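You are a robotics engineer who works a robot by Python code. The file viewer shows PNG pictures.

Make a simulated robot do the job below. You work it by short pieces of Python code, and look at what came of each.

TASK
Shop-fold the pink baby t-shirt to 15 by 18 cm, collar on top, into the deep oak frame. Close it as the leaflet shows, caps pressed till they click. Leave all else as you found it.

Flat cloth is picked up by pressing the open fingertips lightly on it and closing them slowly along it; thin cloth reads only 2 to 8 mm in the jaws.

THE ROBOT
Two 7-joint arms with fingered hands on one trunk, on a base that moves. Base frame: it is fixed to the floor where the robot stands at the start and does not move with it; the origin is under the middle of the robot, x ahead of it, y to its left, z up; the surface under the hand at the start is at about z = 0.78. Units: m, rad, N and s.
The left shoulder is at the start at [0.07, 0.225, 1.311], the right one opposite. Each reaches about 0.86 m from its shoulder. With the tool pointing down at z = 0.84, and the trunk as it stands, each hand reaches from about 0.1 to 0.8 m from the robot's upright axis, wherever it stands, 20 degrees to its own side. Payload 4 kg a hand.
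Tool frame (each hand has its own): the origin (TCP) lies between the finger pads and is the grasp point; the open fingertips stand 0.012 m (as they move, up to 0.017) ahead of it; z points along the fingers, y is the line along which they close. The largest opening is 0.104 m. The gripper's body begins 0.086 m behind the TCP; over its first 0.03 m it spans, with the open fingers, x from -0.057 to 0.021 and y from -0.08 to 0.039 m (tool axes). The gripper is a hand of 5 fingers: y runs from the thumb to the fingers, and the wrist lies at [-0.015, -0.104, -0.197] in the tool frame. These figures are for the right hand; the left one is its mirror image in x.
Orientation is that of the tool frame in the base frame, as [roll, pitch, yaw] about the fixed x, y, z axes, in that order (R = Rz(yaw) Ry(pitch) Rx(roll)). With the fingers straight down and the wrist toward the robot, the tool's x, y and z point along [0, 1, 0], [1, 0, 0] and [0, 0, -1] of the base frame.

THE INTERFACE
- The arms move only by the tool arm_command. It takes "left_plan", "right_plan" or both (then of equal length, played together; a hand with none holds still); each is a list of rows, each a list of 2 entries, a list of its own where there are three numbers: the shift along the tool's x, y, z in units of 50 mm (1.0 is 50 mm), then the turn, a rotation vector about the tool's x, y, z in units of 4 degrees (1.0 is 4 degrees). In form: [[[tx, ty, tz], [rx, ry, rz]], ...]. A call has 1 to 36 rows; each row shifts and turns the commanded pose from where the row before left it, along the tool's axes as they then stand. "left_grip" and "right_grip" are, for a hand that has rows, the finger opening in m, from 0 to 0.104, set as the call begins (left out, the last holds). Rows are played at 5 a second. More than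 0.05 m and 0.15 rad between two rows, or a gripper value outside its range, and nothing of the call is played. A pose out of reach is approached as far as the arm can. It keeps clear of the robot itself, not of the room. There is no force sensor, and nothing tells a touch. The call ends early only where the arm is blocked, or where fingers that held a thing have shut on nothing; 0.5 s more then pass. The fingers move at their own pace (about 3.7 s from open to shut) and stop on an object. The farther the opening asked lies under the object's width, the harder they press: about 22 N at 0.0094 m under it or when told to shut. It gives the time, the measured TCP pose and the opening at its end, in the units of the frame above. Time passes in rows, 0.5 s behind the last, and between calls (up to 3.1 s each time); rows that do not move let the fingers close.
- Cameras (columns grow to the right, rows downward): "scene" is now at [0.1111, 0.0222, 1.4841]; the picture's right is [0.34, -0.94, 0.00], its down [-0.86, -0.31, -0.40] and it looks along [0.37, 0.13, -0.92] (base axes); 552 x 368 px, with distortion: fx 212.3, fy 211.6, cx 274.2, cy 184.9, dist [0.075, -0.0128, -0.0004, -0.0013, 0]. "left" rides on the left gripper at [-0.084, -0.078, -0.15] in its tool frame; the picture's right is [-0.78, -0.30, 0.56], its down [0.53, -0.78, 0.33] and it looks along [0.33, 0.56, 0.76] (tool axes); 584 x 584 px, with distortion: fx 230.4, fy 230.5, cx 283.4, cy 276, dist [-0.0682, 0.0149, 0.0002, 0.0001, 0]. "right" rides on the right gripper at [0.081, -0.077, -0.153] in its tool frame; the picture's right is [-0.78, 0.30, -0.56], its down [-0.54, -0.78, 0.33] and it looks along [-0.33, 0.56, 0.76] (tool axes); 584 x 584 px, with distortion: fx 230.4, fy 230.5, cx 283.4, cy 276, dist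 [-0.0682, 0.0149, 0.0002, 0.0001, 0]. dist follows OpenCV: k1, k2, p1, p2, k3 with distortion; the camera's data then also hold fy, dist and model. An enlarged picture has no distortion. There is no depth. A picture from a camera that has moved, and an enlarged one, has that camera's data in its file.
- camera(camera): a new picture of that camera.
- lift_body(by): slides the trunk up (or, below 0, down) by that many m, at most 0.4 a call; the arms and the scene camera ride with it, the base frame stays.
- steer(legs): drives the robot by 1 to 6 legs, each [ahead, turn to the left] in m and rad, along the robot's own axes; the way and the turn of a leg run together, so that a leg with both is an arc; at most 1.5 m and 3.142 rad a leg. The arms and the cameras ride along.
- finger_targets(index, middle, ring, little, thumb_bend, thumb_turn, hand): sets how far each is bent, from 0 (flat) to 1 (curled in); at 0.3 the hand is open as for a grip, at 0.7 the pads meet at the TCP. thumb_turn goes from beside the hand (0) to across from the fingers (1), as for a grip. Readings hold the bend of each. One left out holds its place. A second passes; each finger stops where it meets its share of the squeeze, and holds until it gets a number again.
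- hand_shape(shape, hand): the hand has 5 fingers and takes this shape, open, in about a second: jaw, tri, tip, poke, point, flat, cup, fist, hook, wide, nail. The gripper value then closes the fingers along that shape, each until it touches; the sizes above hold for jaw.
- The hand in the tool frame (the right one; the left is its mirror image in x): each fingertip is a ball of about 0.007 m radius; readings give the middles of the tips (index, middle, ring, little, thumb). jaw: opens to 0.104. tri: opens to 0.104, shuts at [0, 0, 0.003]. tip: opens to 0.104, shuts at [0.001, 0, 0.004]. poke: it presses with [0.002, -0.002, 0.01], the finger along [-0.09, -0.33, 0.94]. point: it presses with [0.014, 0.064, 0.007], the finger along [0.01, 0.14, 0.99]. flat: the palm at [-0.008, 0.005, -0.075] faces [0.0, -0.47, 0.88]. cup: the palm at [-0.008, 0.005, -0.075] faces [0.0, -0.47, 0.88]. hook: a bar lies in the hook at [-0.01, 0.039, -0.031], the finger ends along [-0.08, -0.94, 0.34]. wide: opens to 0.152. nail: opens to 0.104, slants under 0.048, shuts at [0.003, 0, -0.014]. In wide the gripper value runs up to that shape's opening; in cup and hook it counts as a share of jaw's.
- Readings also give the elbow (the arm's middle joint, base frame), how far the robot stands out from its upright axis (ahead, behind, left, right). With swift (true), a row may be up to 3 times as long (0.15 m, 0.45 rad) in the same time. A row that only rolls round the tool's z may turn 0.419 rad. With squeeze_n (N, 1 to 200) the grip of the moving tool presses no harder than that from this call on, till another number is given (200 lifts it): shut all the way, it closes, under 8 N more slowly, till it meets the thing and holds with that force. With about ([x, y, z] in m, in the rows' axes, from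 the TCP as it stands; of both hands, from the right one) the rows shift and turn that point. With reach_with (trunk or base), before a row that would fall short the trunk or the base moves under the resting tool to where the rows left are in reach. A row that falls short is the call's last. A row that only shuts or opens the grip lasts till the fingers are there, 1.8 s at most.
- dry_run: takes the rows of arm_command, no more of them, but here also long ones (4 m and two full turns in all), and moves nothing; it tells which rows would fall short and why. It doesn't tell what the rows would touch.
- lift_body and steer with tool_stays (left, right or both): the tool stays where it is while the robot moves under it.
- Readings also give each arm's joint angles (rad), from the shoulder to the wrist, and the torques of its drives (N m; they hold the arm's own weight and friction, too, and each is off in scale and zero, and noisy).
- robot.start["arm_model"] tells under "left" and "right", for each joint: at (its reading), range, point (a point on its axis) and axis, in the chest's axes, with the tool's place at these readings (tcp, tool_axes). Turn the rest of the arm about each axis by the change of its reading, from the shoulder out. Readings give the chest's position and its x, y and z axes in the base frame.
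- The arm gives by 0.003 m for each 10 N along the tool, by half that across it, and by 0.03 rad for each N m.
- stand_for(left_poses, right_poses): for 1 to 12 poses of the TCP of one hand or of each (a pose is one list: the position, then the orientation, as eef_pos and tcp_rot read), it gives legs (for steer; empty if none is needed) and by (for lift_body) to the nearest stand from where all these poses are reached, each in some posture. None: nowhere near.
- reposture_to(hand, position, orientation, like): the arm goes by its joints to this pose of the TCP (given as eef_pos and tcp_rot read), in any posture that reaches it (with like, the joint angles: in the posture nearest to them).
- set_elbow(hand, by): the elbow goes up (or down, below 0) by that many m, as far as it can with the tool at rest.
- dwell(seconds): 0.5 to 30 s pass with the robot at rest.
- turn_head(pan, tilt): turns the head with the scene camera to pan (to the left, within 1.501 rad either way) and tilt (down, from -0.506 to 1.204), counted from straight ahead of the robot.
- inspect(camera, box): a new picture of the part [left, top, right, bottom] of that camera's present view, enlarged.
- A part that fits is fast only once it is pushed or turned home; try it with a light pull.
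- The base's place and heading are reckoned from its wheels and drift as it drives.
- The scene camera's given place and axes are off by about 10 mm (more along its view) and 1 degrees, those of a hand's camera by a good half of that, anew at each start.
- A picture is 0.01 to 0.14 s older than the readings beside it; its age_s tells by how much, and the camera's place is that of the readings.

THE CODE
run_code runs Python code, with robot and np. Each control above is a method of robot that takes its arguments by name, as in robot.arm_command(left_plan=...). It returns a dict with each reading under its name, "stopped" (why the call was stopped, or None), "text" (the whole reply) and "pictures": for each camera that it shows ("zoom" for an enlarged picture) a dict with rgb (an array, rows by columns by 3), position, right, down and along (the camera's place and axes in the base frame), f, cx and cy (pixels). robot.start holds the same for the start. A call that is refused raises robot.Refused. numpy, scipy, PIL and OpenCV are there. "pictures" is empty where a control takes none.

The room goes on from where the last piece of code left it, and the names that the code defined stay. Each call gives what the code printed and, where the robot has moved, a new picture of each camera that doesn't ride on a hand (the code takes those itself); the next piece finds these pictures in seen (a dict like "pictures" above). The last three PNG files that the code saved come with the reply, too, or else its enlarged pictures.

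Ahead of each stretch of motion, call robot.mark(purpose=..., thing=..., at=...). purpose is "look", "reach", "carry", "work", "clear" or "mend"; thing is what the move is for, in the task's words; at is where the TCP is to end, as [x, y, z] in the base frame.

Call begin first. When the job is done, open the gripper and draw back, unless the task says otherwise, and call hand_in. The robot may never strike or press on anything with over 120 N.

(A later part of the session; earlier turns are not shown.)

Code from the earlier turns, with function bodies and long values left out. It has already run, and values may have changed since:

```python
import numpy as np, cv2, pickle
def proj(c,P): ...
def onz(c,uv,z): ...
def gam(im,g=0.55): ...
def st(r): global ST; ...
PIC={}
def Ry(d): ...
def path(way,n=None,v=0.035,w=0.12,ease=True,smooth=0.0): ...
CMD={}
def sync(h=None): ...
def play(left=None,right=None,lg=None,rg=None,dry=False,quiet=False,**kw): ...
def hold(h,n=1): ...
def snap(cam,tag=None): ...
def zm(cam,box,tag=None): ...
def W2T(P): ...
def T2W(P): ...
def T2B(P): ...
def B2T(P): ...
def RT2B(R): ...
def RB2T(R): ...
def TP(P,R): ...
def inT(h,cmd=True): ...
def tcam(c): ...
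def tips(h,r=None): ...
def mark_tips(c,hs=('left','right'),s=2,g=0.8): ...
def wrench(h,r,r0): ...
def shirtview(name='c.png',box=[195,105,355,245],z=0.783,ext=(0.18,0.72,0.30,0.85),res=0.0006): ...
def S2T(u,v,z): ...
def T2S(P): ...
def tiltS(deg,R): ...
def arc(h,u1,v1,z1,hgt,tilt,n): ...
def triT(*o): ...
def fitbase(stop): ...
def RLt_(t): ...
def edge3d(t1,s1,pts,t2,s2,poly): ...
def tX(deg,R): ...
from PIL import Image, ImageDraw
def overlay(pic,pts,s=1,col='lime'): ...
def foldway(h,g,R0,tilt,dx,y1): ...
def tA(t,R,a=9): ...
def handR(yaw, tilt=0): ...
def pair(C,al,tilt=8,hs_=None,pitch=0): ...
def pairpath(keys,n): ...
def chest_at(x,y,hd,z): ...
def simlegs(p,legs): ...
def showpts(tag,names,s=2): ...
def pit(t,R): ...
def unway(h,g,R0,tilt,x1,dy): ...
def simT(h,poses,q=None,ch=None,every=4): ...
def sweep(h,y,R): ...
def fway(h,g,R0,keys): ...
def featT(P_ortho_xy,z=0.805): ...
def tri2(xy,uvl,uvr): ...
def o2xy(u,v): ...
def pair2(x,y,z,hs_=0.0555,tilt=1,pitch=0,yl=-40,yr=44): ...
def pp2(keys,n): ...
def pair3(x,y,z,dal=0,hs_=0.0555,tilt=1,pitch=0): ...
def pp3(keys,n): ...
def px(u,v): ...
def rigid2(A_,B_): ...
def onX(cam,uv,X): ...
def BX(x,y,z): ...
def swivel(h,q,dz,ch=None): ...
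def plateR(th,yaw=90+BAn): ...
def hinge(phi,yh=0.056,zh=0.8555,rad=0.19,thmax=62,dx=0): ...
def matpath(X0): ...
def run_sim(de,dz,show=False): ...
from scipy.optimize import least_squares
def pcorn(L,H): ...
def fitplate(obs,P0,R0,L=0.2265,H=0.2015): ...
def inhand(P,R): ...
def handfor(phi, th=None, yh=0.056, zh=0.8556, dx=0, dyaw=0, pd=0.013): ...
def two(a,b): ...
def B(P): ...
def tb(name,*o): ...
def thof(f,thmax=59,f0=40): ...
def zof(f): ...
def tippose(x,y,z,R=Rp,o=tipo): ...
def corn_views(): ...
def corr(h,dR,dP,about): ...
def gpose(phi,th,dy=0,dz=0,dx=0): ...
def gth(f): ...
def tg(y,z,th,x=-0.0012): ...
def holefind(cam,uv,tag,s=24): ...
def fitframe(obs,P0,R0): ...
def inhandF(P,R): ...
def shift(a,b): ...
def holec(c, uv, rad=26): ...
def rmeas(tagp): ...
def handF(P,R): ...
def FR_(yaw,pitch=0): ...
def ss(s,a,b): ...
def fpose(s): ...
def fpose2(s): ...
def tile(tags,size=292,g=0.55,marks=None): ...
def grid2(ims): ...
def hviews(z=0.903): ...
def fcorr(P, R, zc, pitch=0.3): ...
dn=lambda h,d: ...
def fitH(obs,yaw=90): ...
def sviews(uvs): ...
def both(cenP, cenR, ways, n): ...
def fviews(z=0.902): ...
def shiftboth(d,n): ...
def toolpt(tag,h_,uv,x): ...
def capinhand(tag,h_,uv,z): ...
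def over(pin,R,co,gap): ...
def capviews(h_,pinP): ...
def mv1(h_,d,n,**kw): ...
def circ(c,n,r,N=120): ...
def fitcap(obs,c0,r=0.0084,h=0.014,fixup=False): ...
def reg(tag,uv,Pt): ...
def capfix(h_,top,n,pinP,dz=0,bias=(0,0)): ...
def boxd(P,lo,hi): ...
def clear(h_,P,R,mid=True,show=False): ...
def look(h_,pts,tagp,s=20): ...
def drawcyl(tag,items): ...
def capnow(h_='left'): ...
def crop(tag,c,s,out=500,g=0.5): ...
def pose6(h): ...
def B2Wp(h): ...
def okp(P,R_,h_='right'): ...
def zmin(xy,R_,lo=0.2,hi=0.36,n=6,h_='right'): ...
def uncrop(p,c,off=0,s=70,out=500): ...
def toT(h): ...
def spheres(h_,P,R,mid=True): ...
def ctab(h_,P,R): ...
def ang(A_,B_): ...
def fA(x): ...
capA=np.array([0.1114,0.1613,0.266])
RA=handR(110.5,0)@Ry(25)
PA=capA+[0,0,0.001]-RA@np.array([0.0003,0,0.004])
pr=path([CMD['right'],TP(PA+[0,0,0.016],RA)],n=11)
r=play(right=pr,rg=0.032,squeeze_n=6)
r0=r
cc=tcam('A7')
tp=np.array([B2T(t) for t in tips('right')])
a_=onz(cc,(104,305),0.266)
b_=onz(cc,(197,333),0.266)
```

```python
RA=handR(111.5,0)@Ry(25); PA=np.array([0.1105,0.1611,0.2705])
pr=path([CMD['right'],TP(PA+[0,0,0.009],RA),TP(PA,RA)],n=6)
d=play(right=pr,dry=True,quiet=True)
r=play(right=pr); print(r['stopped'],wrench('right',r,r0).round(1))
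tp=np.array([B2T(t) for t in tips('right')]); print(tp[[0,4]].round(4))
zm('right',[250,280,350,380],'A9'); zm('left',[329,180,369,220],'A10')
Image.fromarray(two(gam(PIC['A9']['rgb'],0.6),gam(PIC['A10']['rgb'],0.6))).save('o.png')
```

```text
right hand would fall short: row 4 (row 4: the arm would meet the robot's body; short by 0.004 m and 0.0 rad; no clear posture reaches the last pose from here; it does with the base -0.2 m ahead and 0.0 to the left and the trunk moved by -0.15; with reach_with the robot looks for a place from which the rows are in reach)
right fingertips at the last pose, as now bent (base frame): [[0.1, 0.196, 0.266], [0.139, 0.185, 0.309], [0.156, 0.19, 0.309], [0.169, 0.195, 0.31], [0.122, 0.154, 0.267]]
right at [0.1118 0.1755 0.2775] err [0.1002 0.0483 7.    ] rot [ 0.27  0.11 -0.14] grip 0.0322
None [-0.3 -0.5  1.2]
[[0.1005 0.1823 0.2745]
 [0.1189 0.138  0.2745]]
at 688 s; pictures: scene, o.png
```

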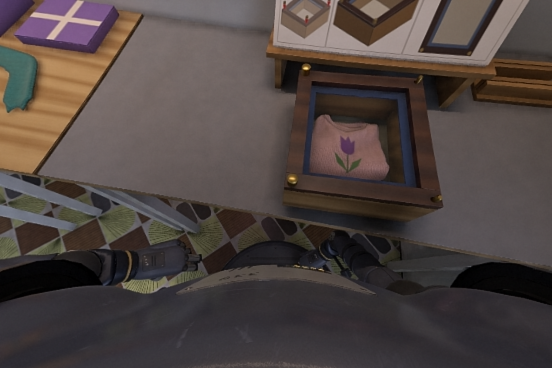

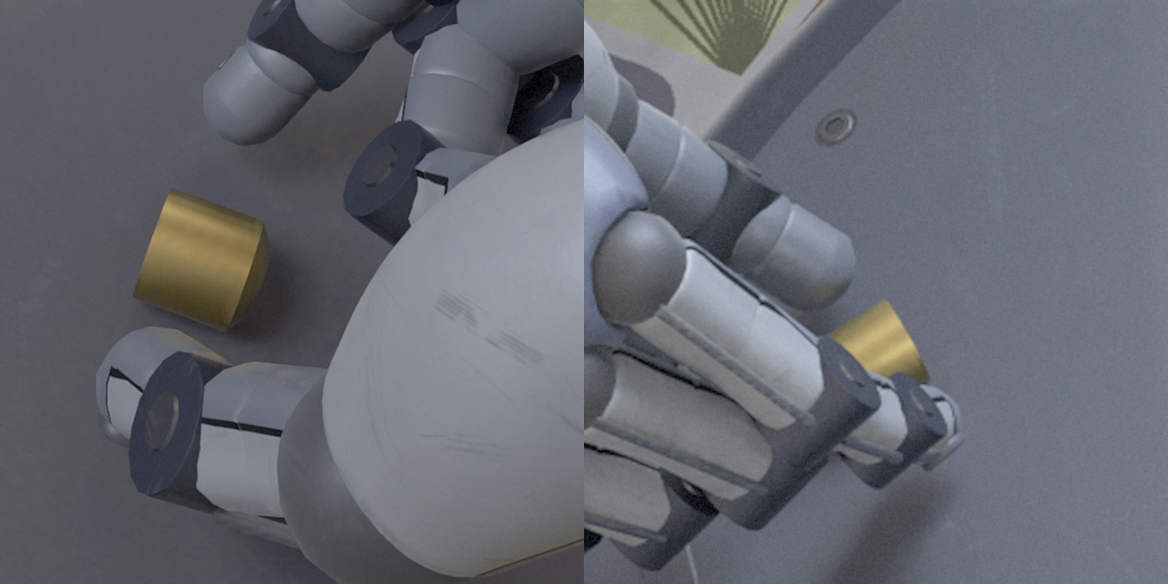

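```python
sync()
print(triT(('A9',1,(198,258)),('A5',1,(291,303))),triT(('A9',1,(198,258)),('A6',1,(290,291))))
r=play(right=hold('right',8),rg=0.0,squeeze_n=4); print(r['right_fingertips'],r['stopped'])
zm('right',[250,280,350,380],'A11')
Image.fromarray(gam(PIC['A11']['rgb'],0.6)).save('o.png')
tp=np.array([B2T(t) for t in tips('right')]); print(tp[[0,4]].round(4))
```

```text
(array([0.11  , 0.1593, 0.2695]), [0.0002, 0.0002]) (array([0.1106, 0.1607, 0.266 ]), [0.0009, 0.0009])
right at [0.1119 0.1756 0.2778] err [0.1 0.1 0.3] rot [ 0.09  0.05 -0.11] grip 0.0106
[[0.0009, 0.0107, 0.0041], [-0.0083, -0.0036, -0.0532], [-0.0254, -0.0057, -0.0601], [-0.0364, -0.0069, -0.0656], [0.0002, -0.0138, 0.0033]] None
[[0.1045 0.1703 0.2745]
 [0.1142 0.1478 0.2748]]
at 691 s; pictures: scene, o.png
```

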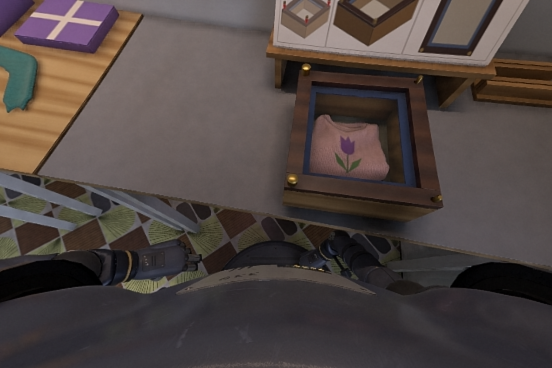

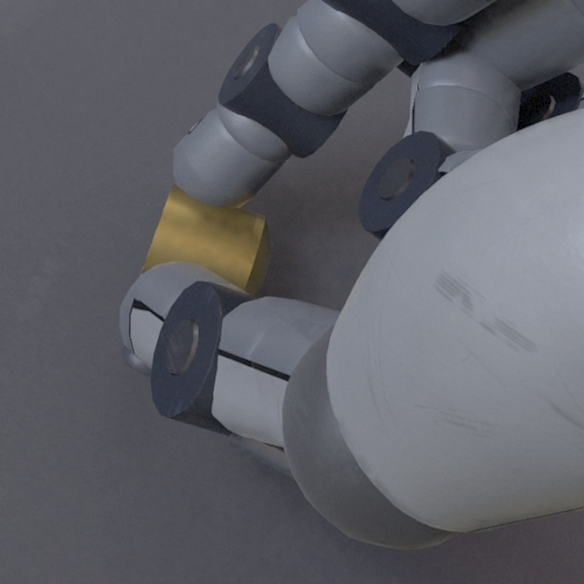

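```python
r=mv1('right',[0,0,0.008],3); print(r['right_fingertips'],r['stopped'])
zm('right',[250,280,350,380],'A12'); zm('left',[329,180,369,220],'A13')
Image.fromarray(two(gam(PIC['A12']['rgb'],0.6),gam(PIC['A13']['rgb'],0.6))).save('o.png')
```

```text
right at [0.1121 0.1749 0.2853] err [ 0.3 -0.6 -0.2] rot [-0. -0.  0.] grip 0.0044
[[0.0009, 0.0067, 0.0042], [-0.0086, -0.0042, -0.0498], [-0.0247, -0.007, -0.0581], [-0.036, -0.0081, -0.064], [-0.0005, -0.0086, 0.0019]] None
at 692 s; pictures: scene, o.png
```

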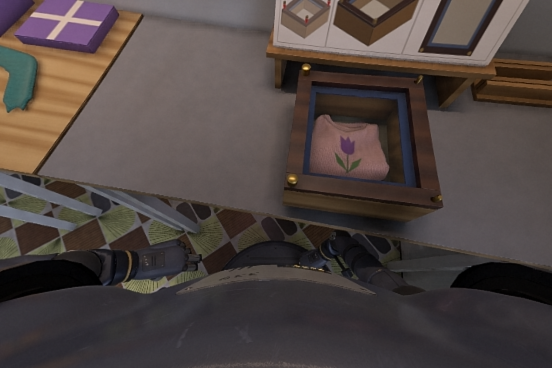

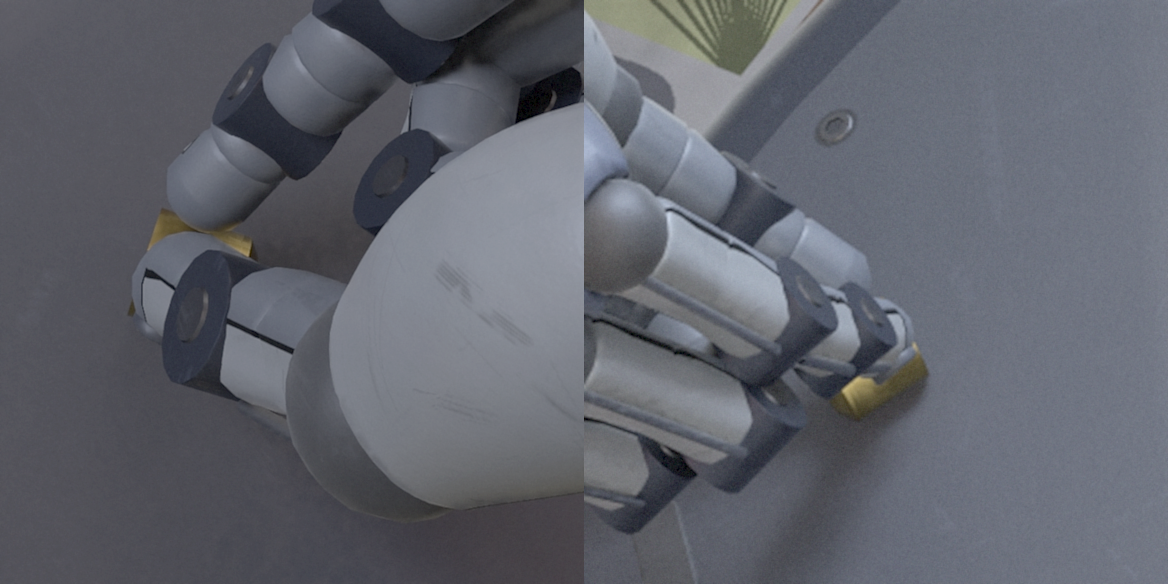

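```python
r=robot.finger_targets(hand='right',index=0.17,thumb_bend=0.17); st(r); sync()
print(r['right_fingertips'],r['right_bend'],r['stopped'])
PA=np.array([0.1112,0.1613,0.2712])
pr=path([CMD['right'],TP(PA,RA)],n=3)
d=play(right=pr,dry=True,quiet=True)
zm('right',[250,280,350,380],'A14')
Image.fromarray(gam(PIC['A14']['rgb'],0.6)).save('o.png')
```

```text
[[0.0019, 0.0171, 0.0067], [-0.0077, -0.0036, -0.0482], [-0.025, -0.0075, -0.0556], [-0.036, -0.0074, -0.0621], [-0.0045, -0.0318, 0.0063]] [0.57, 0.93, 0.95, 0.96, 0.35, 1.0] None
right hand would fall short: row 2, 3 (row 2: the arm would meet the robot's body; short by 0.004 m and 0.0 rad; no clear posture reaches the last pose from here; it does with the base -0.2 m ahead and 0.0 to the left and the trunk moved by -0.15; with reach_with the robot looks for a place from which the rows are in reach)
right fingertips at the last pose, as now bent (base frame): [[0.101, 0.189, 0.265], [0.138, 0.185, 0.311], [0.156, 0.191, 0.311], [0.168, 0.196, 0.312], [0.127, 0.148, 0.264]]
at 693 s; pictures: scene, o.png
```

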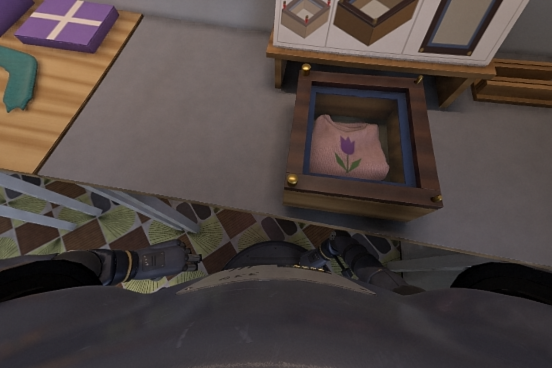

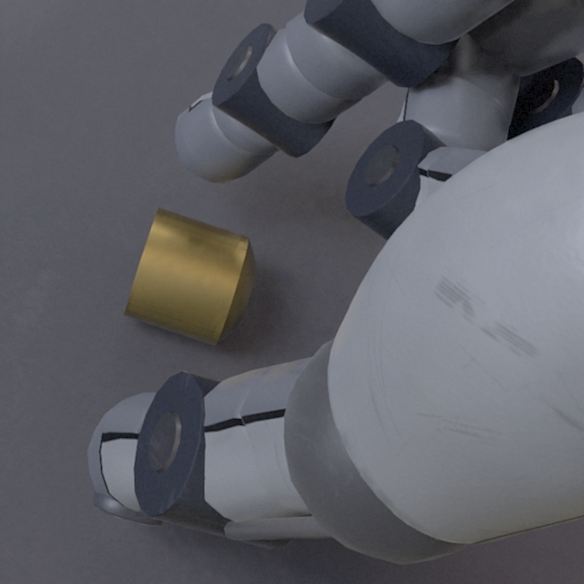

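```python
r=robot.dwell(seconds=2.0); st(r); sync()
print(r['right_fingertips'],r['right_bend'],r['stopped'],r['right_gripper_width'])
pr=path([CMD['right'],TP(PA,RA)],n=3)
d=play(right=pr,dry=True,quiet=True)
```

```text
[[0.0055, 0.0154, 0.0072], [-0.0077, -0.0036, -0.0482], [-0.025, -0.0075, -0.0556], [-0.036, -0.0074, -0.0621], [-0.0087, -0.0645, -0.002]] [0.58, 0.93, 0.95, 0.96, 0.14, 1.0] None 0.0666
right hand would fall short: row 3 (row 3: the arm would meet the robot's body; short by 0.005 m and 0.0 rad; no clear posture reaches the last pose from here; it does with the base -0.2 m ahead and 0.0 to the left and the trunk moved by -0.15; with reach_with the robot looks for a place from which the rows are in reach)
right fingertips at the last pose, as now bent (base frame): [[0.099, 0.186, 0.267], [0.138, 0.185, 0.311], [0.156, 0.191, 0.311], [0.168, 0.196, 0.312], [0.149, 0.121, 0.27]]
at 695 s; pictures: scene
```

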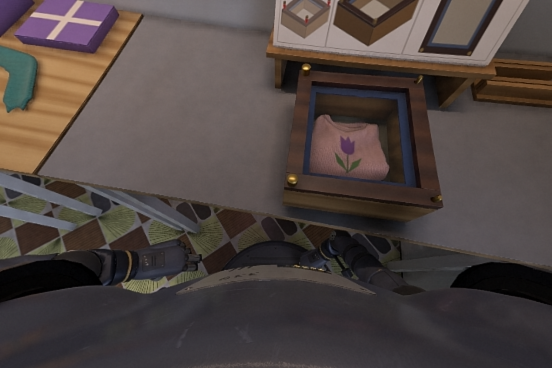

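```python
r=play(right=hold('right',6),rg=0.104,squeeze_n=8); sync()
print(r['right_fingertips'],r['right_bend'],r['stopped'],r['right_gripper_width'],r['right_shape'])
pr=path([CMD['right'],TP(PA,RA)],n=3)
d=play(right=pr,dry=True,quiet=True)
```

```text
right at [0.1124 0.1752 0.2853] err [0. 0. 0.] rot [0. 0. 0.] grip 0.0986
[[0.0001, 0.0594, 0.0022], [-0.0077, -0.0036, -0.0482], [-0.025, -0.0075, -0.0556], [-0.036, -0.0074, -0.0621], [-0.0002, -0.0588, 0.0017]] [0.3, 0.93, 0.95, 0.96, 0.34, 0.97] None 0.0986 tip
every row is in reach
right fingertips at the last pose, as now bent (base frame): [[0.085, 0.228, 0.269], [0.138, 0.185, 0.311], [0.156, 0.191, 0.311], [0.168, 0.196, 0.312], [0.138, 0.123, 0.27]]
at 698 s; pictures: scene
```

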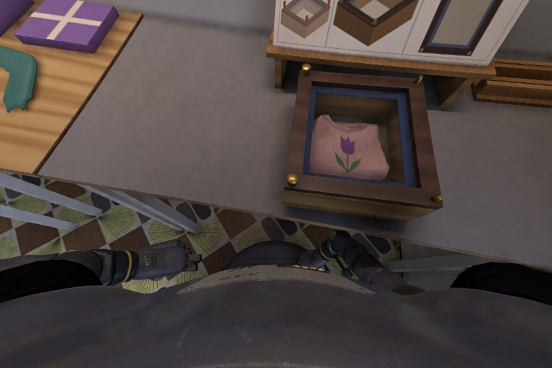

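```python
cc=tcam('A14'); cA=onz(cc,(187,276.5),0.266); print(cA)
PA=cA+[0,0,0.0015]-RA@np.array([0.0005,-0.0012,0.004]); print(PA)
pr=path([CMD['right'],TP(PA,RA)],n=4)
d=play(right=pr,dry=True,quiet=True)
if 'every row is in reach' in d['text']:
    robot.mark(purpose='mend',thing='pick up the fallen cap',at=[float(v) for v in T2W(PA)])
    r0=ST.copy(); r=play(right=pr); print(r['stopped'],wrench('right',r,r0).round(1),r['text'][:200])
    tp=np.array([B2T(t) for t in tips('right')]); print(tp[[0,4]].round(4),tp[[0,4]].mean(0).round(4))
    zm('right',[250,280,350,380],'A15')
    Image.fromarray(gam(PIC['A15']['rgb'],0.6)).save('o.png')
```

```text
[0.1101 0.1599 0.266 ]
[0.1117 0.1618 0.2709]
every row is in reach
right fingertips at the last pose, as now bent (base frame): [[0.085, 0.229, 0.269], [0.139, 0.186, 0.311], [0.157, 0.192, 0.311], [0.168, 0.196, 0.312], [0.138, 0.124, 0.269]]
right at [0.1123 0.1762 0.274 ] err [-0.5276 -0.0127  3.0861] rot [-0.07 -0.05  0.32] grip 0.0986
None [-0.5 -1.   0.5] time_s: 699.1
left_eef_pos: [0.0389, 0.5396, 0.595]
left_tcp_rot: [-3.142, 0.0, 0.518]
left_gripper_width: 0.0258
left_shape: tri
left_bend: [0.59, 0.59, 0.95, 0.96, 0.6, 1.0]
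left_fingertips: [[-0.00
[[0.0881 0.2166 0.272 ]
 [0.1325 0.107  0.2725]] [0.1103 0.1618 0.2722]
at 699 s; pictures: scene, o.png
```

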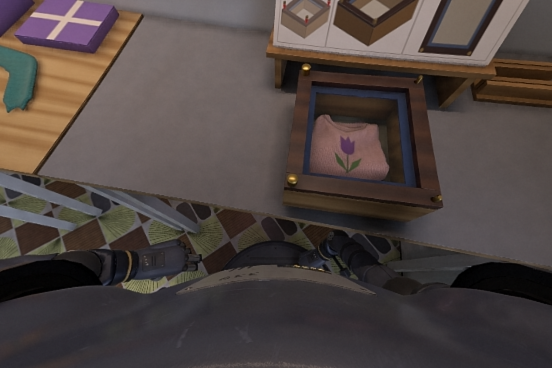

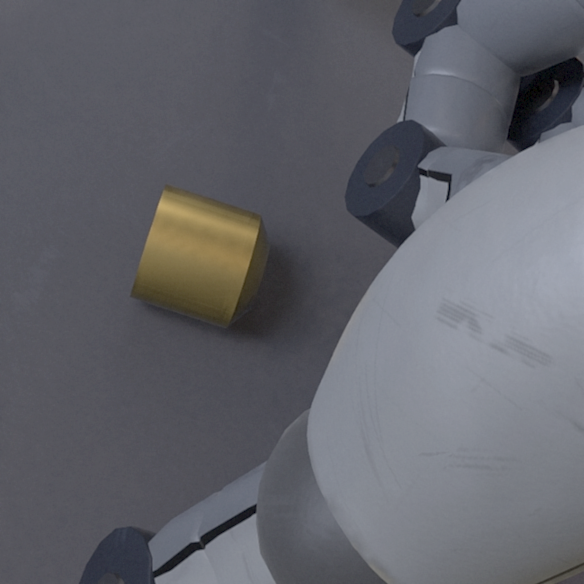

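```python
sync()
r=play(right=hold('right',20),rg=0.0,squeeze_n=8); print(r['right_fingertips'],r['stopped'],r['time_s'])
tp=np.array([B2T(t) for t in tips('right')]); print(tp[[0,4]].round(4),np.linalg.norm(tp[0]-tp[4]))
zm('right',[250,280,350,380],'A16')
Image.fromarray(gam(PIC['A16']['rgb'],0.6)).save('o.png'); print(r['text'][:300])
```

```text
right at [0.1124 0.1763 0.2742] err [0.1 0.1 0.2] rot [-0.05  0.1   0.  ] grip 0.0116
[[0.001, 0.0113, 0.0045], [-0.0082, -0.0015, -0.0575], [-0.025, -0.004, -0.0648], [-0.0372, -0.0053, -0.0707], [-0.0009, -0.0149, 0.0029]] None 706.5
[[0.1045 0.1713 0.2705]
 [0.1164 0.1479 0.2712]] 0.026317484682241217
time_s: 706.5
left_eef_pos: [0.0389, 0.5396, 0.595]
left_tcp_rot: [-3.142, 0.0, 0.518]
left_gripper_width: 0.0258
left_shape: tri
left_bend: [0.59, 0.59, 0.95, 0.96, 0.6, 1.0]
left_fingertips: [[-0.0082, 0.0214, 0.0039], [0.0086, 0.0208, 0.0046], [0.0249, -0.0066, -0.0547], [0.0359, -0.0084, -0.0627
at 707 s; pictures: scene, o.png
```

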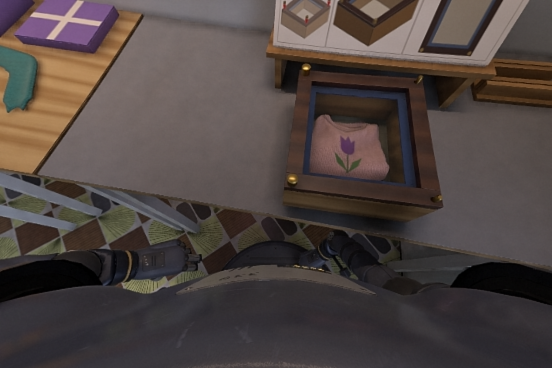

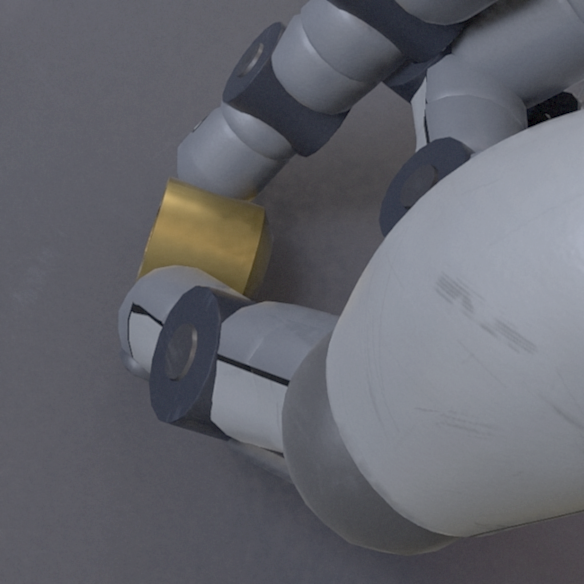

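```python
r=mv1('right',[0,0,0.008],3); print(r['right_fingertips'],r['stopped'])
zm('right',[250,280,350,380],'A17')
r=robot.dwell(seconds=2.0); st(r); print(r['right_fingertips'],r['right_gripper_width'])
zm('right',[250,280,350,380],'A18'); zm('left',[329,180,369,220],'A19')
Image.fromarray(two(two(gam(PIC['A17']['rgb'],0.6),gam(PIC['A18']['rgb'],0.6)),gam(PIC['A19']['rgb'],0.6))).save('o.png')
```

```text
right at [0.1124 0.1762 0.2815] err [ 0.1  0.  -0.5] rot [-0.  0.  0.] grip 0.012
[[0.001, 0.0113, 0.0045], [-0.0073, -0.0028, -0.0566], [-0.0247, -0.0054, -0.0633], [-0.0354, -0.0071, -0.069], [0.0005, -0.0143, 0.0033]] None
[[0.001, 0.0113, 0.0045], [-0.0086, -0.0036, -0.0549], [-0.0248, -0.0056, -0.0619], [-0.037, -0.0071, -0.0685], [0.0005, -0.0143, 0.0033]] 0.0132
at 710 s; pictures: scene, o.png
```

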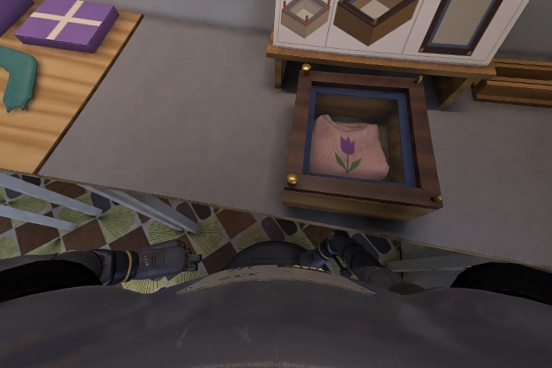

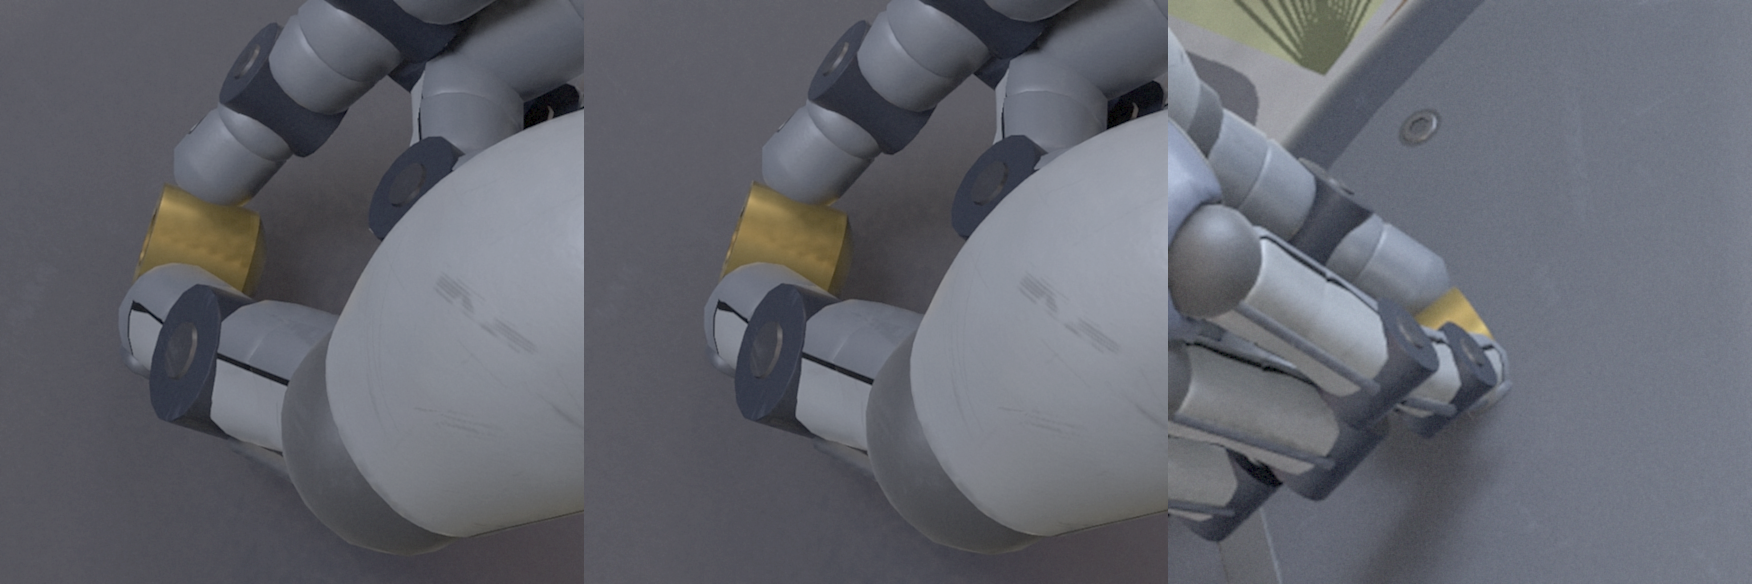

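```python
zm('right',[262,298,312,348],'A20')
r=robot.dwell(seconds=3.0); st(r); print(r['right_fingertips'],r['right_gripper_width'])
zm('right',[262,298,312,348],'A21')
Image.fromarray(two(gam(PIC['A20']['rgb'],0.6),gam(PIC['A21']['rgb'],0.6))).save('o.png')
```

```text
[[0.001, 0.0113, 0.0045], [-0.0086, -0.0036, -0.0549], [-0.0248, -0.0056, -0.0619], [-0.037, -0.0071, -0.0685], [0.0005, -0.014, 0.0035]] 0.012
at 713 s; pictures: scene, o.png
```

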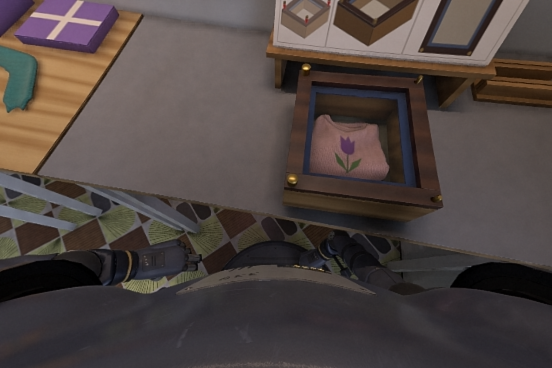

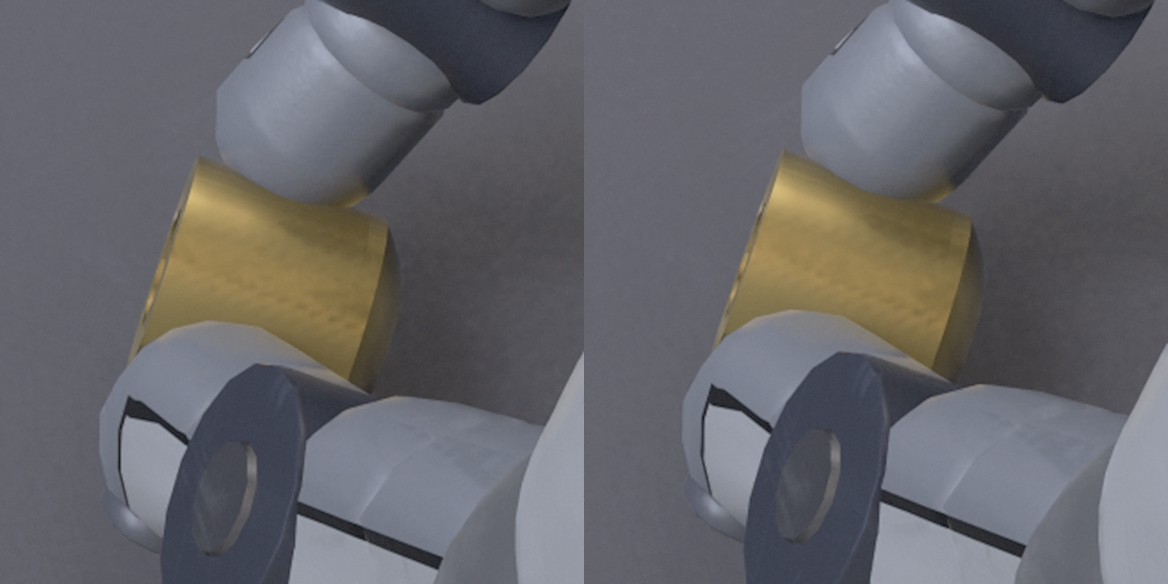

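```python
zm('left',[337,189,361,213],'A22')
tp=np.array([B2T(t) for t in tips('right')]); print(tp[[0,4]].round(4))
cc=tcam('A22'); print([proj(cc,t).round(0) for t in tp[[0,4]]])
Image.fromarray(np.array(Image.fromarray(gam(PIC['A22']['rgb'],0.6)).resize((1168,1168),Image.BICUBIC))).save('o.png')
```

```text
[[0.1045 0.1712 0.2777]
 [0.1147 0.1481 0.2785]]
[array([308., 342.]), array([244., 256.])]
at 713 s; pictures: o.png
```

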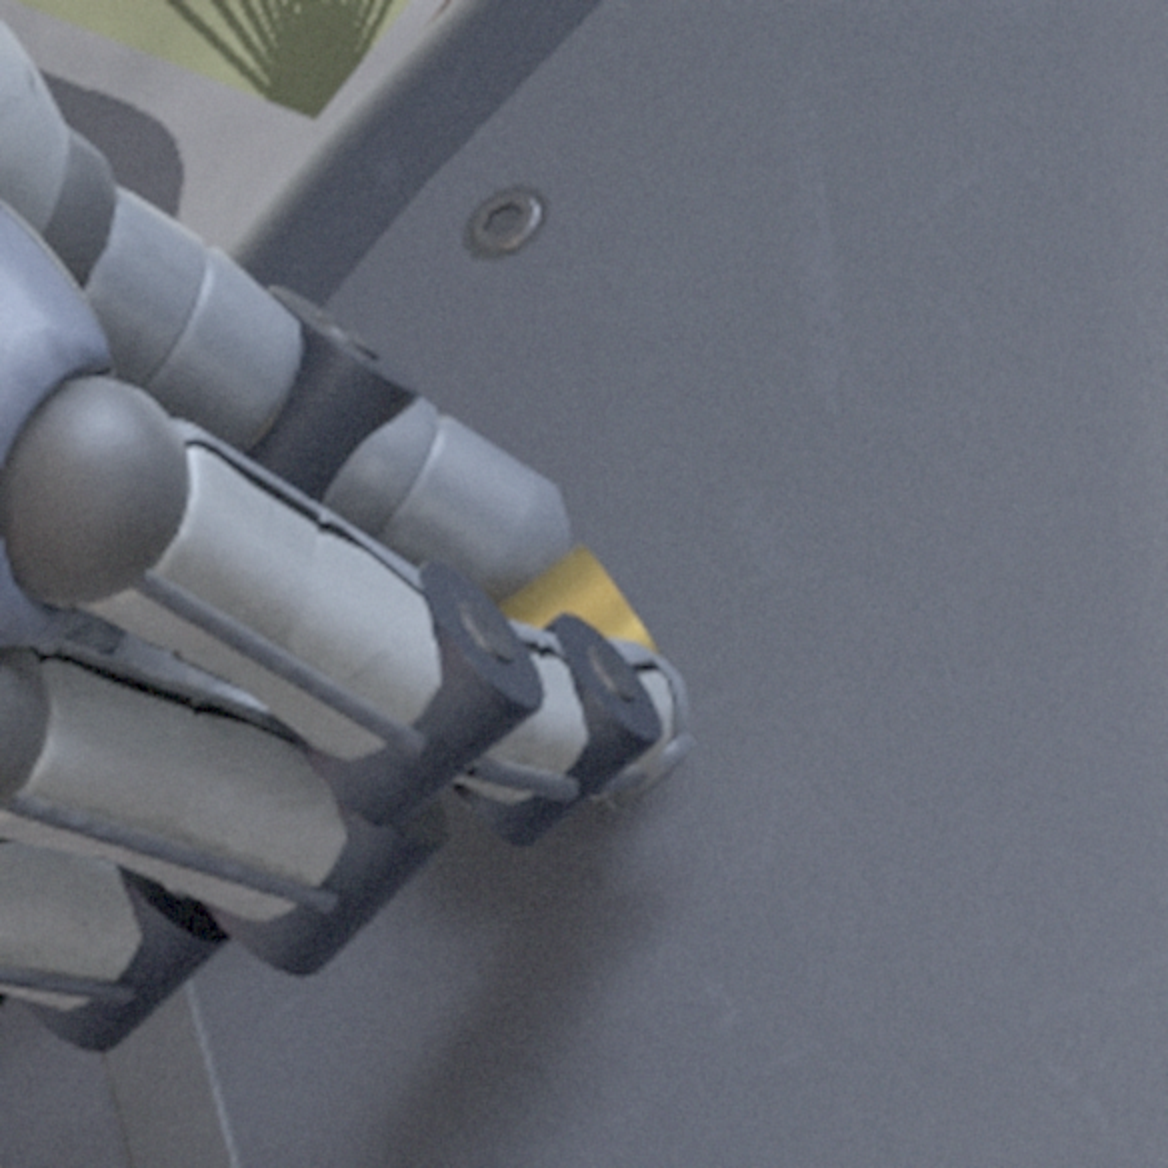

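```python
c8=tcam('A8'); c22=tcam('A22')
n_=np.array([np.cos(np.radians(22)),np.sin(np.radians(22)),0]); e0=np.array([0.1110,0.1612,0.266])-n_*0.0075
for dz in (0,0.004,0.0073):
    U=np.array([proj(c22,q) for q in circ(e0+[0,0,dz],n_,0.0084,72)]); print(dz,U[np.argmin(U[:,1])].round(0))
U=np.array([proj(c8,q) for q in circ(e0,n_,0.0084,72)]); print('A8',U[np.argmin(U[:,1])].round(0))
# fit in right camera, with the left-camera corner
c21=tcam('A21')
def fB(x):
    n=np.array([np.cos(x[3])*np.cos(x[4]),np.sin(x[3])*np.cos(x[4]),np.sin(x[4])]); out=[]
    Ub=np.array([proj(c21,q) for q in circ(x[:3]-n*0.0075,n,0.0084,360)]); Ut=np.array([proj(c21,q) for q in circ(x[:3]+n*0.0075,n,0.0084,360)])
    for uv in [(199,151),(196,190),(180,245),(160,300),(146,332),(131,345),(178,195)]: out.append(np.min(np.linalg.norm(Ub-uv,axis=1)))
    for uv in [(387,220),(381,260),(368,315),(351,368)]: out.append(np.min(np.linalg.norm(Ut-uv,axis=1)))
    U=np.array([proj(c22,q) for q in circ(x[:3]-n*0.0075,n,0.0084,360)]); out+=list((U[np.argmin(U[:,1])]-[291,273]-dU)*[0.5,2])
    return out
dU=np.array([proj(c8,q) for q in circ(e0,n_,0.0084,360)]); dU=dU[np.argmin(dU[:,1])]-[301,300]
s_=least_squares(fB,[0.11,0.16,0.271,0.38,-0.15],x_scale=[1e-3]*3+[0.05]*2); print(s_.x[:3].round(4),np.degrees(s_.x[3:]).round(1),np.round(s_.fun,1))
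```

```text
0 [303. 282.]
0.004 [295. 269.]
0.0073 [289. 258.]
A8 [301. 298.]
[0.1094 0.1622 0.2696] [23.7 -3.8] [0.3 2.9 4.1 4.4 3.8 4.4 3.4 1.2 6.3 5.  3.2 4.6 1.2]
at 713 s; pictures: none, as the robot has not moved
```

```python
robot.mark(purpose='mend',thing='regrip the fallen cap deeper',at=[float(v) for v in T2W(np.array([0.111,0.1615,0.269]))])
r=mv1('right',[0,0,-0.0042],2)
r=play(right=hold('right',4),rg=0.104)
print(r['right_gripper_width'])
r=robot.finger_targets(hand='right',index=0.1,thumb_bend=0.12,thumb_turn=0.85); st(r); sync()
print(r['right_fingertips'],r['right_bend'],r['stopped'])
zm('right',[250,280,350,380],'A23')
Image.fromarray(gam(PIC['A23']['rgb'],0.6)).save('o.png')
```

```text
right at [0.1123 0.1759 0.2774] err [ 0.  -0.3 -0.4] rot [-0.05  0.1  -0.06] grip 0.012
right at [0.1123 0.176  0.2776] err [ 0.  -0.2 -0.2] rot [-0.05  0.1   0.  ] grip 0.102
0.102
[[0.0083, 0.0569, 0.0024], [-0.009, -0.0038, -0.047], [-0.0252, -0.0066, -0.0555], [-0.0362, -0.0082, -0.062], [0.0092, -0.0722, -0.0029]] [0.32, 0.93, 0.95, 0.96, 0.23, 0.9] None
at 717 s; pictures: scene, o.png
```

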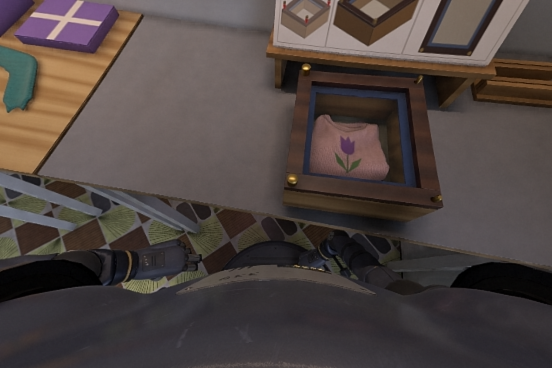

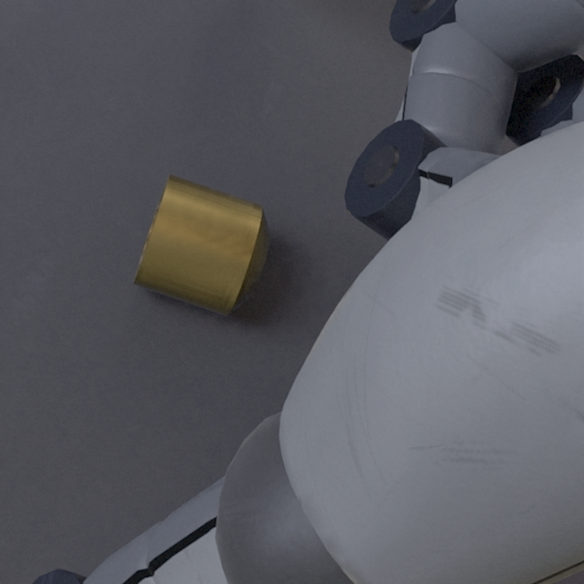

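```python
r=robot.finger_targets(hand='right',index=0.15); st(r); sync()
print(r['right_fingertips'],r['right_bend'],r['stopped'])
cc=tcam('A23'); cA=onz(cc,(199,245),0.266); print(cA)
a_=onz(cc,(153,230),0.266); b_=onz(cc,(246,260),0.266); print(np.degrees(np.arctan2(*(b_-a_)[[1,0]])))
print(triT(('A23',1,(199,245)),('A3',1,(286,302))))
PA=cA+[0,0,0.0]-RA@np.array([0.0005,-0.0012,0.004]); print(PA)
pr=path([CMD['right'],TP(PA,RA)],n=3)
d=play(right=pr,dry=True,quiet=True)
```

```text
[[0.0072, 0.0567, 0.003], [-0.009, -0.0038, -0.047], [-0.0252, -0.0066, -0.0555], [-0.0362, -0.0082, -0.062], [0.0206, -0.074, -0.0052]] [0.31, 0.93, 0.95, 0.96, 0.19, 0.84] None
[0.1092 0.1627 0.266 ]
24.700473381531847
(array([0.11  , 0.159 , 0.2744]), [0.0003, 0.0003])
[0.1108 0.1646 0.2694]
every row is in reach
right fingertips at the last pose, as now bent (base frame): [[0.08, 0.227, 0.269], [0.139, 0.189, 0.308], [0.156, 0.194, 0.308], [0.168, 0.199, 0.31], [0.13, 0.106, 0.282]]
at 719 s; pictures: scene
```

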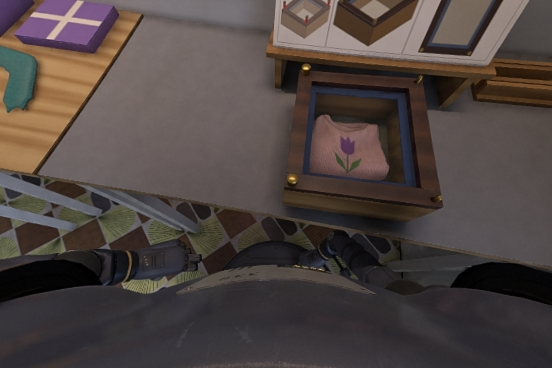

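```python
r=robot.finger_targets(hand='right',index=0.12); st(r); sync()
print(r['right_fingertips'],r['right_bend'],r['stopped']); print(r['text'][-300:])
```

```text
[[0.007, 0.0524, 0.0044], [-0.009, -0.0038, -0.047], [-0.0252, -0.0066, -0.0555], [-0.0362, -0.0082, -0.062], [0.0235, -0.0733, -0.0061]] [0.33, 0.93, 0.95, 0.96, 0.18, 0.81] None
0.043, 0.711]
trunk travel left (down, up): [-0.535, 0.405]
robot x, y, heading: [-0.0409, 0.2781, 0.264]
stands out: [0.3, 0.27, 0.62, 0.33]
chest position: [-0.0401, 0.2747, 1.0395]
chest axes: [[0.9664, 0.257, -0.0001], [-0.257, 0.9664, -0.0001], [0.0, 0.0001, 1.0]]
head pan, tilt: [-0.002, 1.15]
at 720 s; pictures: scene
```

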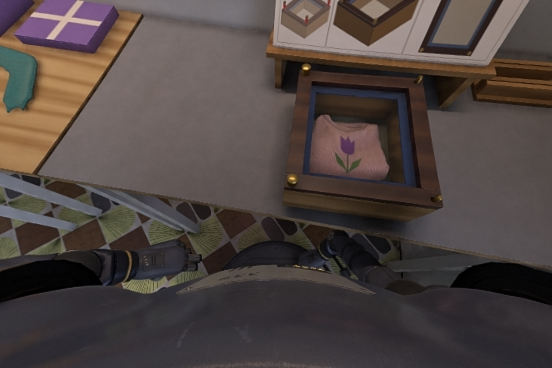

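```python
r=play(right=hold('right',1),squeeze_n=200)
r=robot.finger_targets(hand='right',index=0.14); st(r); sync()
print(r['right_fingertips'],r['right_bend'],r['stopped'])
```

```text
right at [0.1123 0.176  0.2776] err [0. 0. 0.] rot [0. 0. 0.] grip 0.121
[[0.0092, 0.0797, -0.0087], [-0.009, -0.0038, -0.047], [-0.0252, -0.0066, -0.0555], [-0.0362, -0.0082, -0.062], [0.0239, -0.0753, -0.0063]] [0.15, 0.93, 0.95, 0.96, 0.16, 0.81] None
at 721 s; pictures: scene
```

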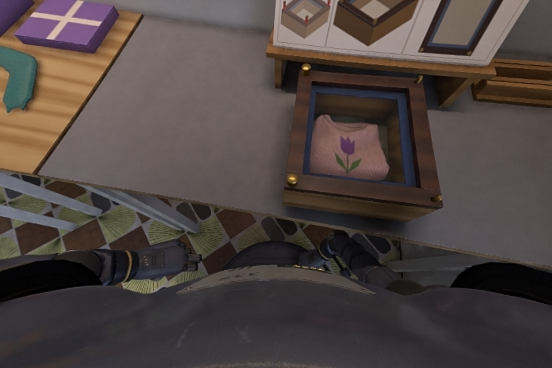

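```python
RA=handR(113,0)@Ry(25); n_=np.array([np.cos(np.radians(23.5)),np.sin(np.radians(23.5)),0])
PA=cA+n_*0.001+[0,0,0.0008]-RA@np.array([0.0005,-0.0012,0.0037]); print(PA)
pr=path([CMD['right'],TP(PA,RA)],n=3)
d=play(right=pr,dry=True,quiet=True)
if 'every row is in reach' in d['text']:
    r=play(right=pr); r0=r
    r=play(right=hold('right',8),rg=0.034,squeeze_n=8); print(r['stopped'],r['right_fingertips'],wrench('right',r,r0).round(1))
    tp=np.array([B2T(t) for t in tips('right')]); print(tp[[0,4]].round(4),tp[[0,4]].mean(0).round(4))
    zm('right',[250,280,350,380],'A24')
    Image.fromarray(gam(PIC['A24']['rgb'],0.6)).save('o.png')
```

```text
[0.1115 0.165  0.2699]
every row is in reach
right fingertips at the last pose, as now bent (base frame): [[0.071, 0.249, 0.281], [0.139, 0.19, 0.308], [0.156, 0.195, 0.309], [0.168, 0.201, 0.311], [0.131, 0.105, 0.285]]
right at [0.1127 0.1792 0.2698] err [ 0.3327 -0.2564 -0.142 ] rot [-0.12  0.05  0.14] grip 0.1406
right at [0.1125 0.1791 0.2725] err [ 0.1327 -0.3564  2.558 ] rot [-0.06 -0.06 -0.04] grip 0.0342
None [[-0.0001, 0.0253, 0.004], [-0.009, -0.0038, -0.047], [-0.0252, -0.0066, -0.0555], [-0.0369, -0.008, -0.0623], [-0.0004, -0.0248, 0.0028]] [-0.  -3.1 10. ]
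[[0.1003 0.1873 0.2688]
 [0.1205 0.1415 0.2698]] [0.1104 0.1644 0.2693]
at 726 s; pictures: scene, o.png
```

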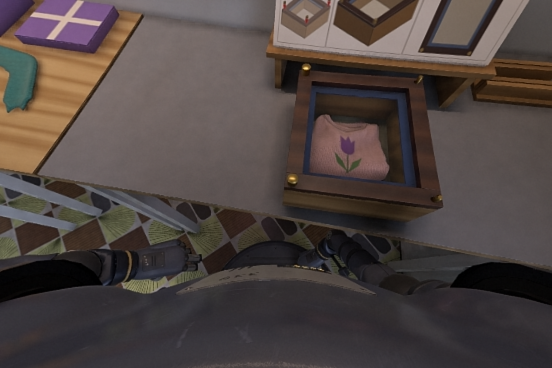

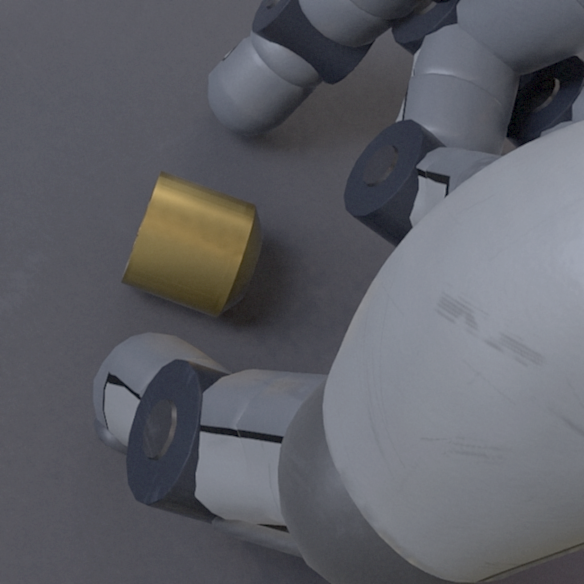

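```python
r=mv1('right',[-0.0005,-0.0008,0.003],2); print(wrench('right',r,r0).round(1),r['stopped'])
r=play(right=hold('right',8),rg=0.0,squeeze_n=8); print(r['right_fingertips'],r['stopped'],wrench('right',r,r0).round(1))
tp=np.array([B2T(t) for t in tips('right')]); print(tp[[0,4]].round(4),np.linalg.norm(tp[0]-tp[4]))
zm('right',[262,298,312,348],'A25'); zm('left',[329,180,369,220],'A26')
Image.fromarray(two(gam(PIC['A25']['rgb'],0.6),gam(PIC['A26']['rgb'],0.6))).save('o.png')
```

```text
right at [0.112  0.1791 0.2735] err [0.0618 0.4838 0.558 ] rot [ 0.11 -0.16 -0.08] grip 0.0366
[-0.2 -0.2  2.7] None
right at [0.1124 0.1791 0.2729] err [ 0.4618  0.4838 -0.042 ] rot [ 0.22 -0.23  0.06] grip 0.0096
[[0.0013, 0.0117, 0.0039], [-0.0078, -0.002, -0.0591], [-0.0248, -0.0045, -0.0651], [-0.037, -0.0064, -0.0708], [0.001, -0.0152, 0.0028]] None [ 0.2  0.8 -0.2]
[[0.1043 0.1743 0.2699]
 [0.1156 0.1499 0.2708]] 0.02692415272575908
at 730 s; pictures: scene, o.png
```

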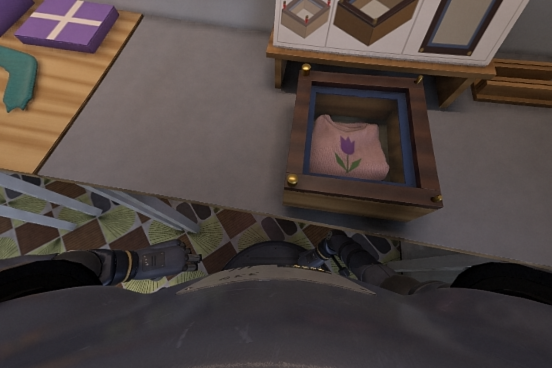

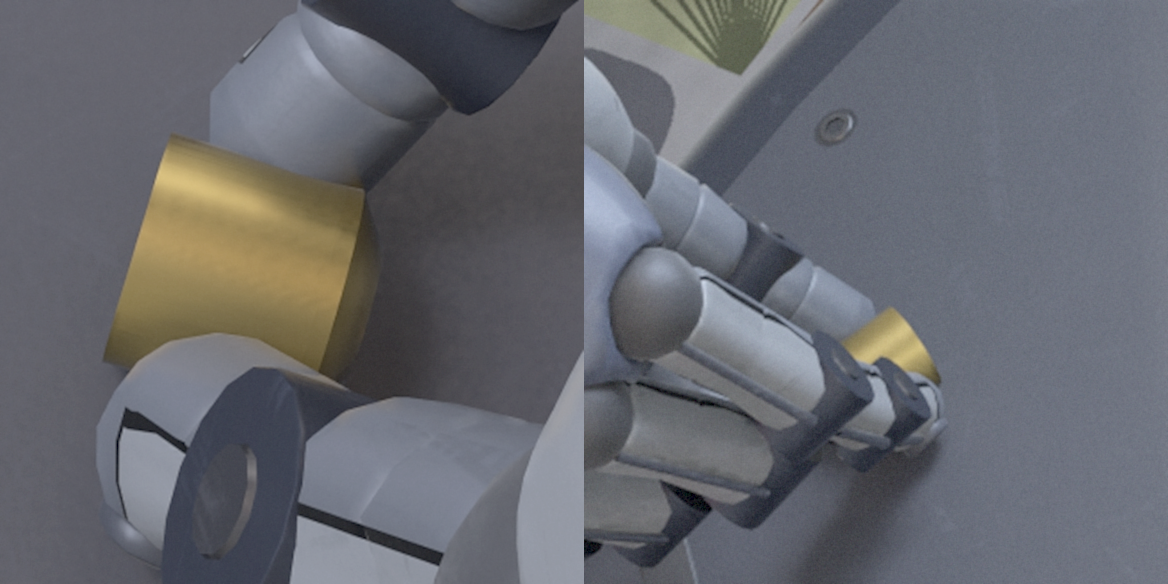

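```python
r=mv1('right',[0,0,0.010],4); print(r['right_fingertips'],r['stopped'])
zm('right',[262,298,312,348],'A27')
r=robot.dwell(seconds=2.0); st(r); print(r['right_fingertips'],r['right_gripper_width'])
zm('right',[262,298,312,348],'A28'); zm('left',[329,180,369,220],'A29')
Image.fromarray(two(two(gam(PIC['A27']['rgb'],0.6),gam(PIC['A28']['rgb'],0.6)),gam(PIC['A29']['rgb'],0.6))).save('o.png')
```

```text
right at [0.1125 0.1792 0.283 ] err [0.5618 0.5838 0.058 ] rot [ 0.27 -0.33  0.06] grip 0.0104
[[0.0013, 0.0117, 0.0039], [-0.0078, -0.002, -0.0591], [-0.0248, -0.0041, -0.0655], [-0.037, -0.0064, -0.0708], [0.001, -0.0152, 0.0028]] None
[[0.0013, 0.0117, 0.0039], [-0.0078, -0.002, -0.0591], [-0.0248, -0.0041, -0.0655], [-0.037, -0.0064, -0.0708], [0.001, -0.0152, 0.0028]] 0.0104
at 734 s; pictures: scene, o.png
```

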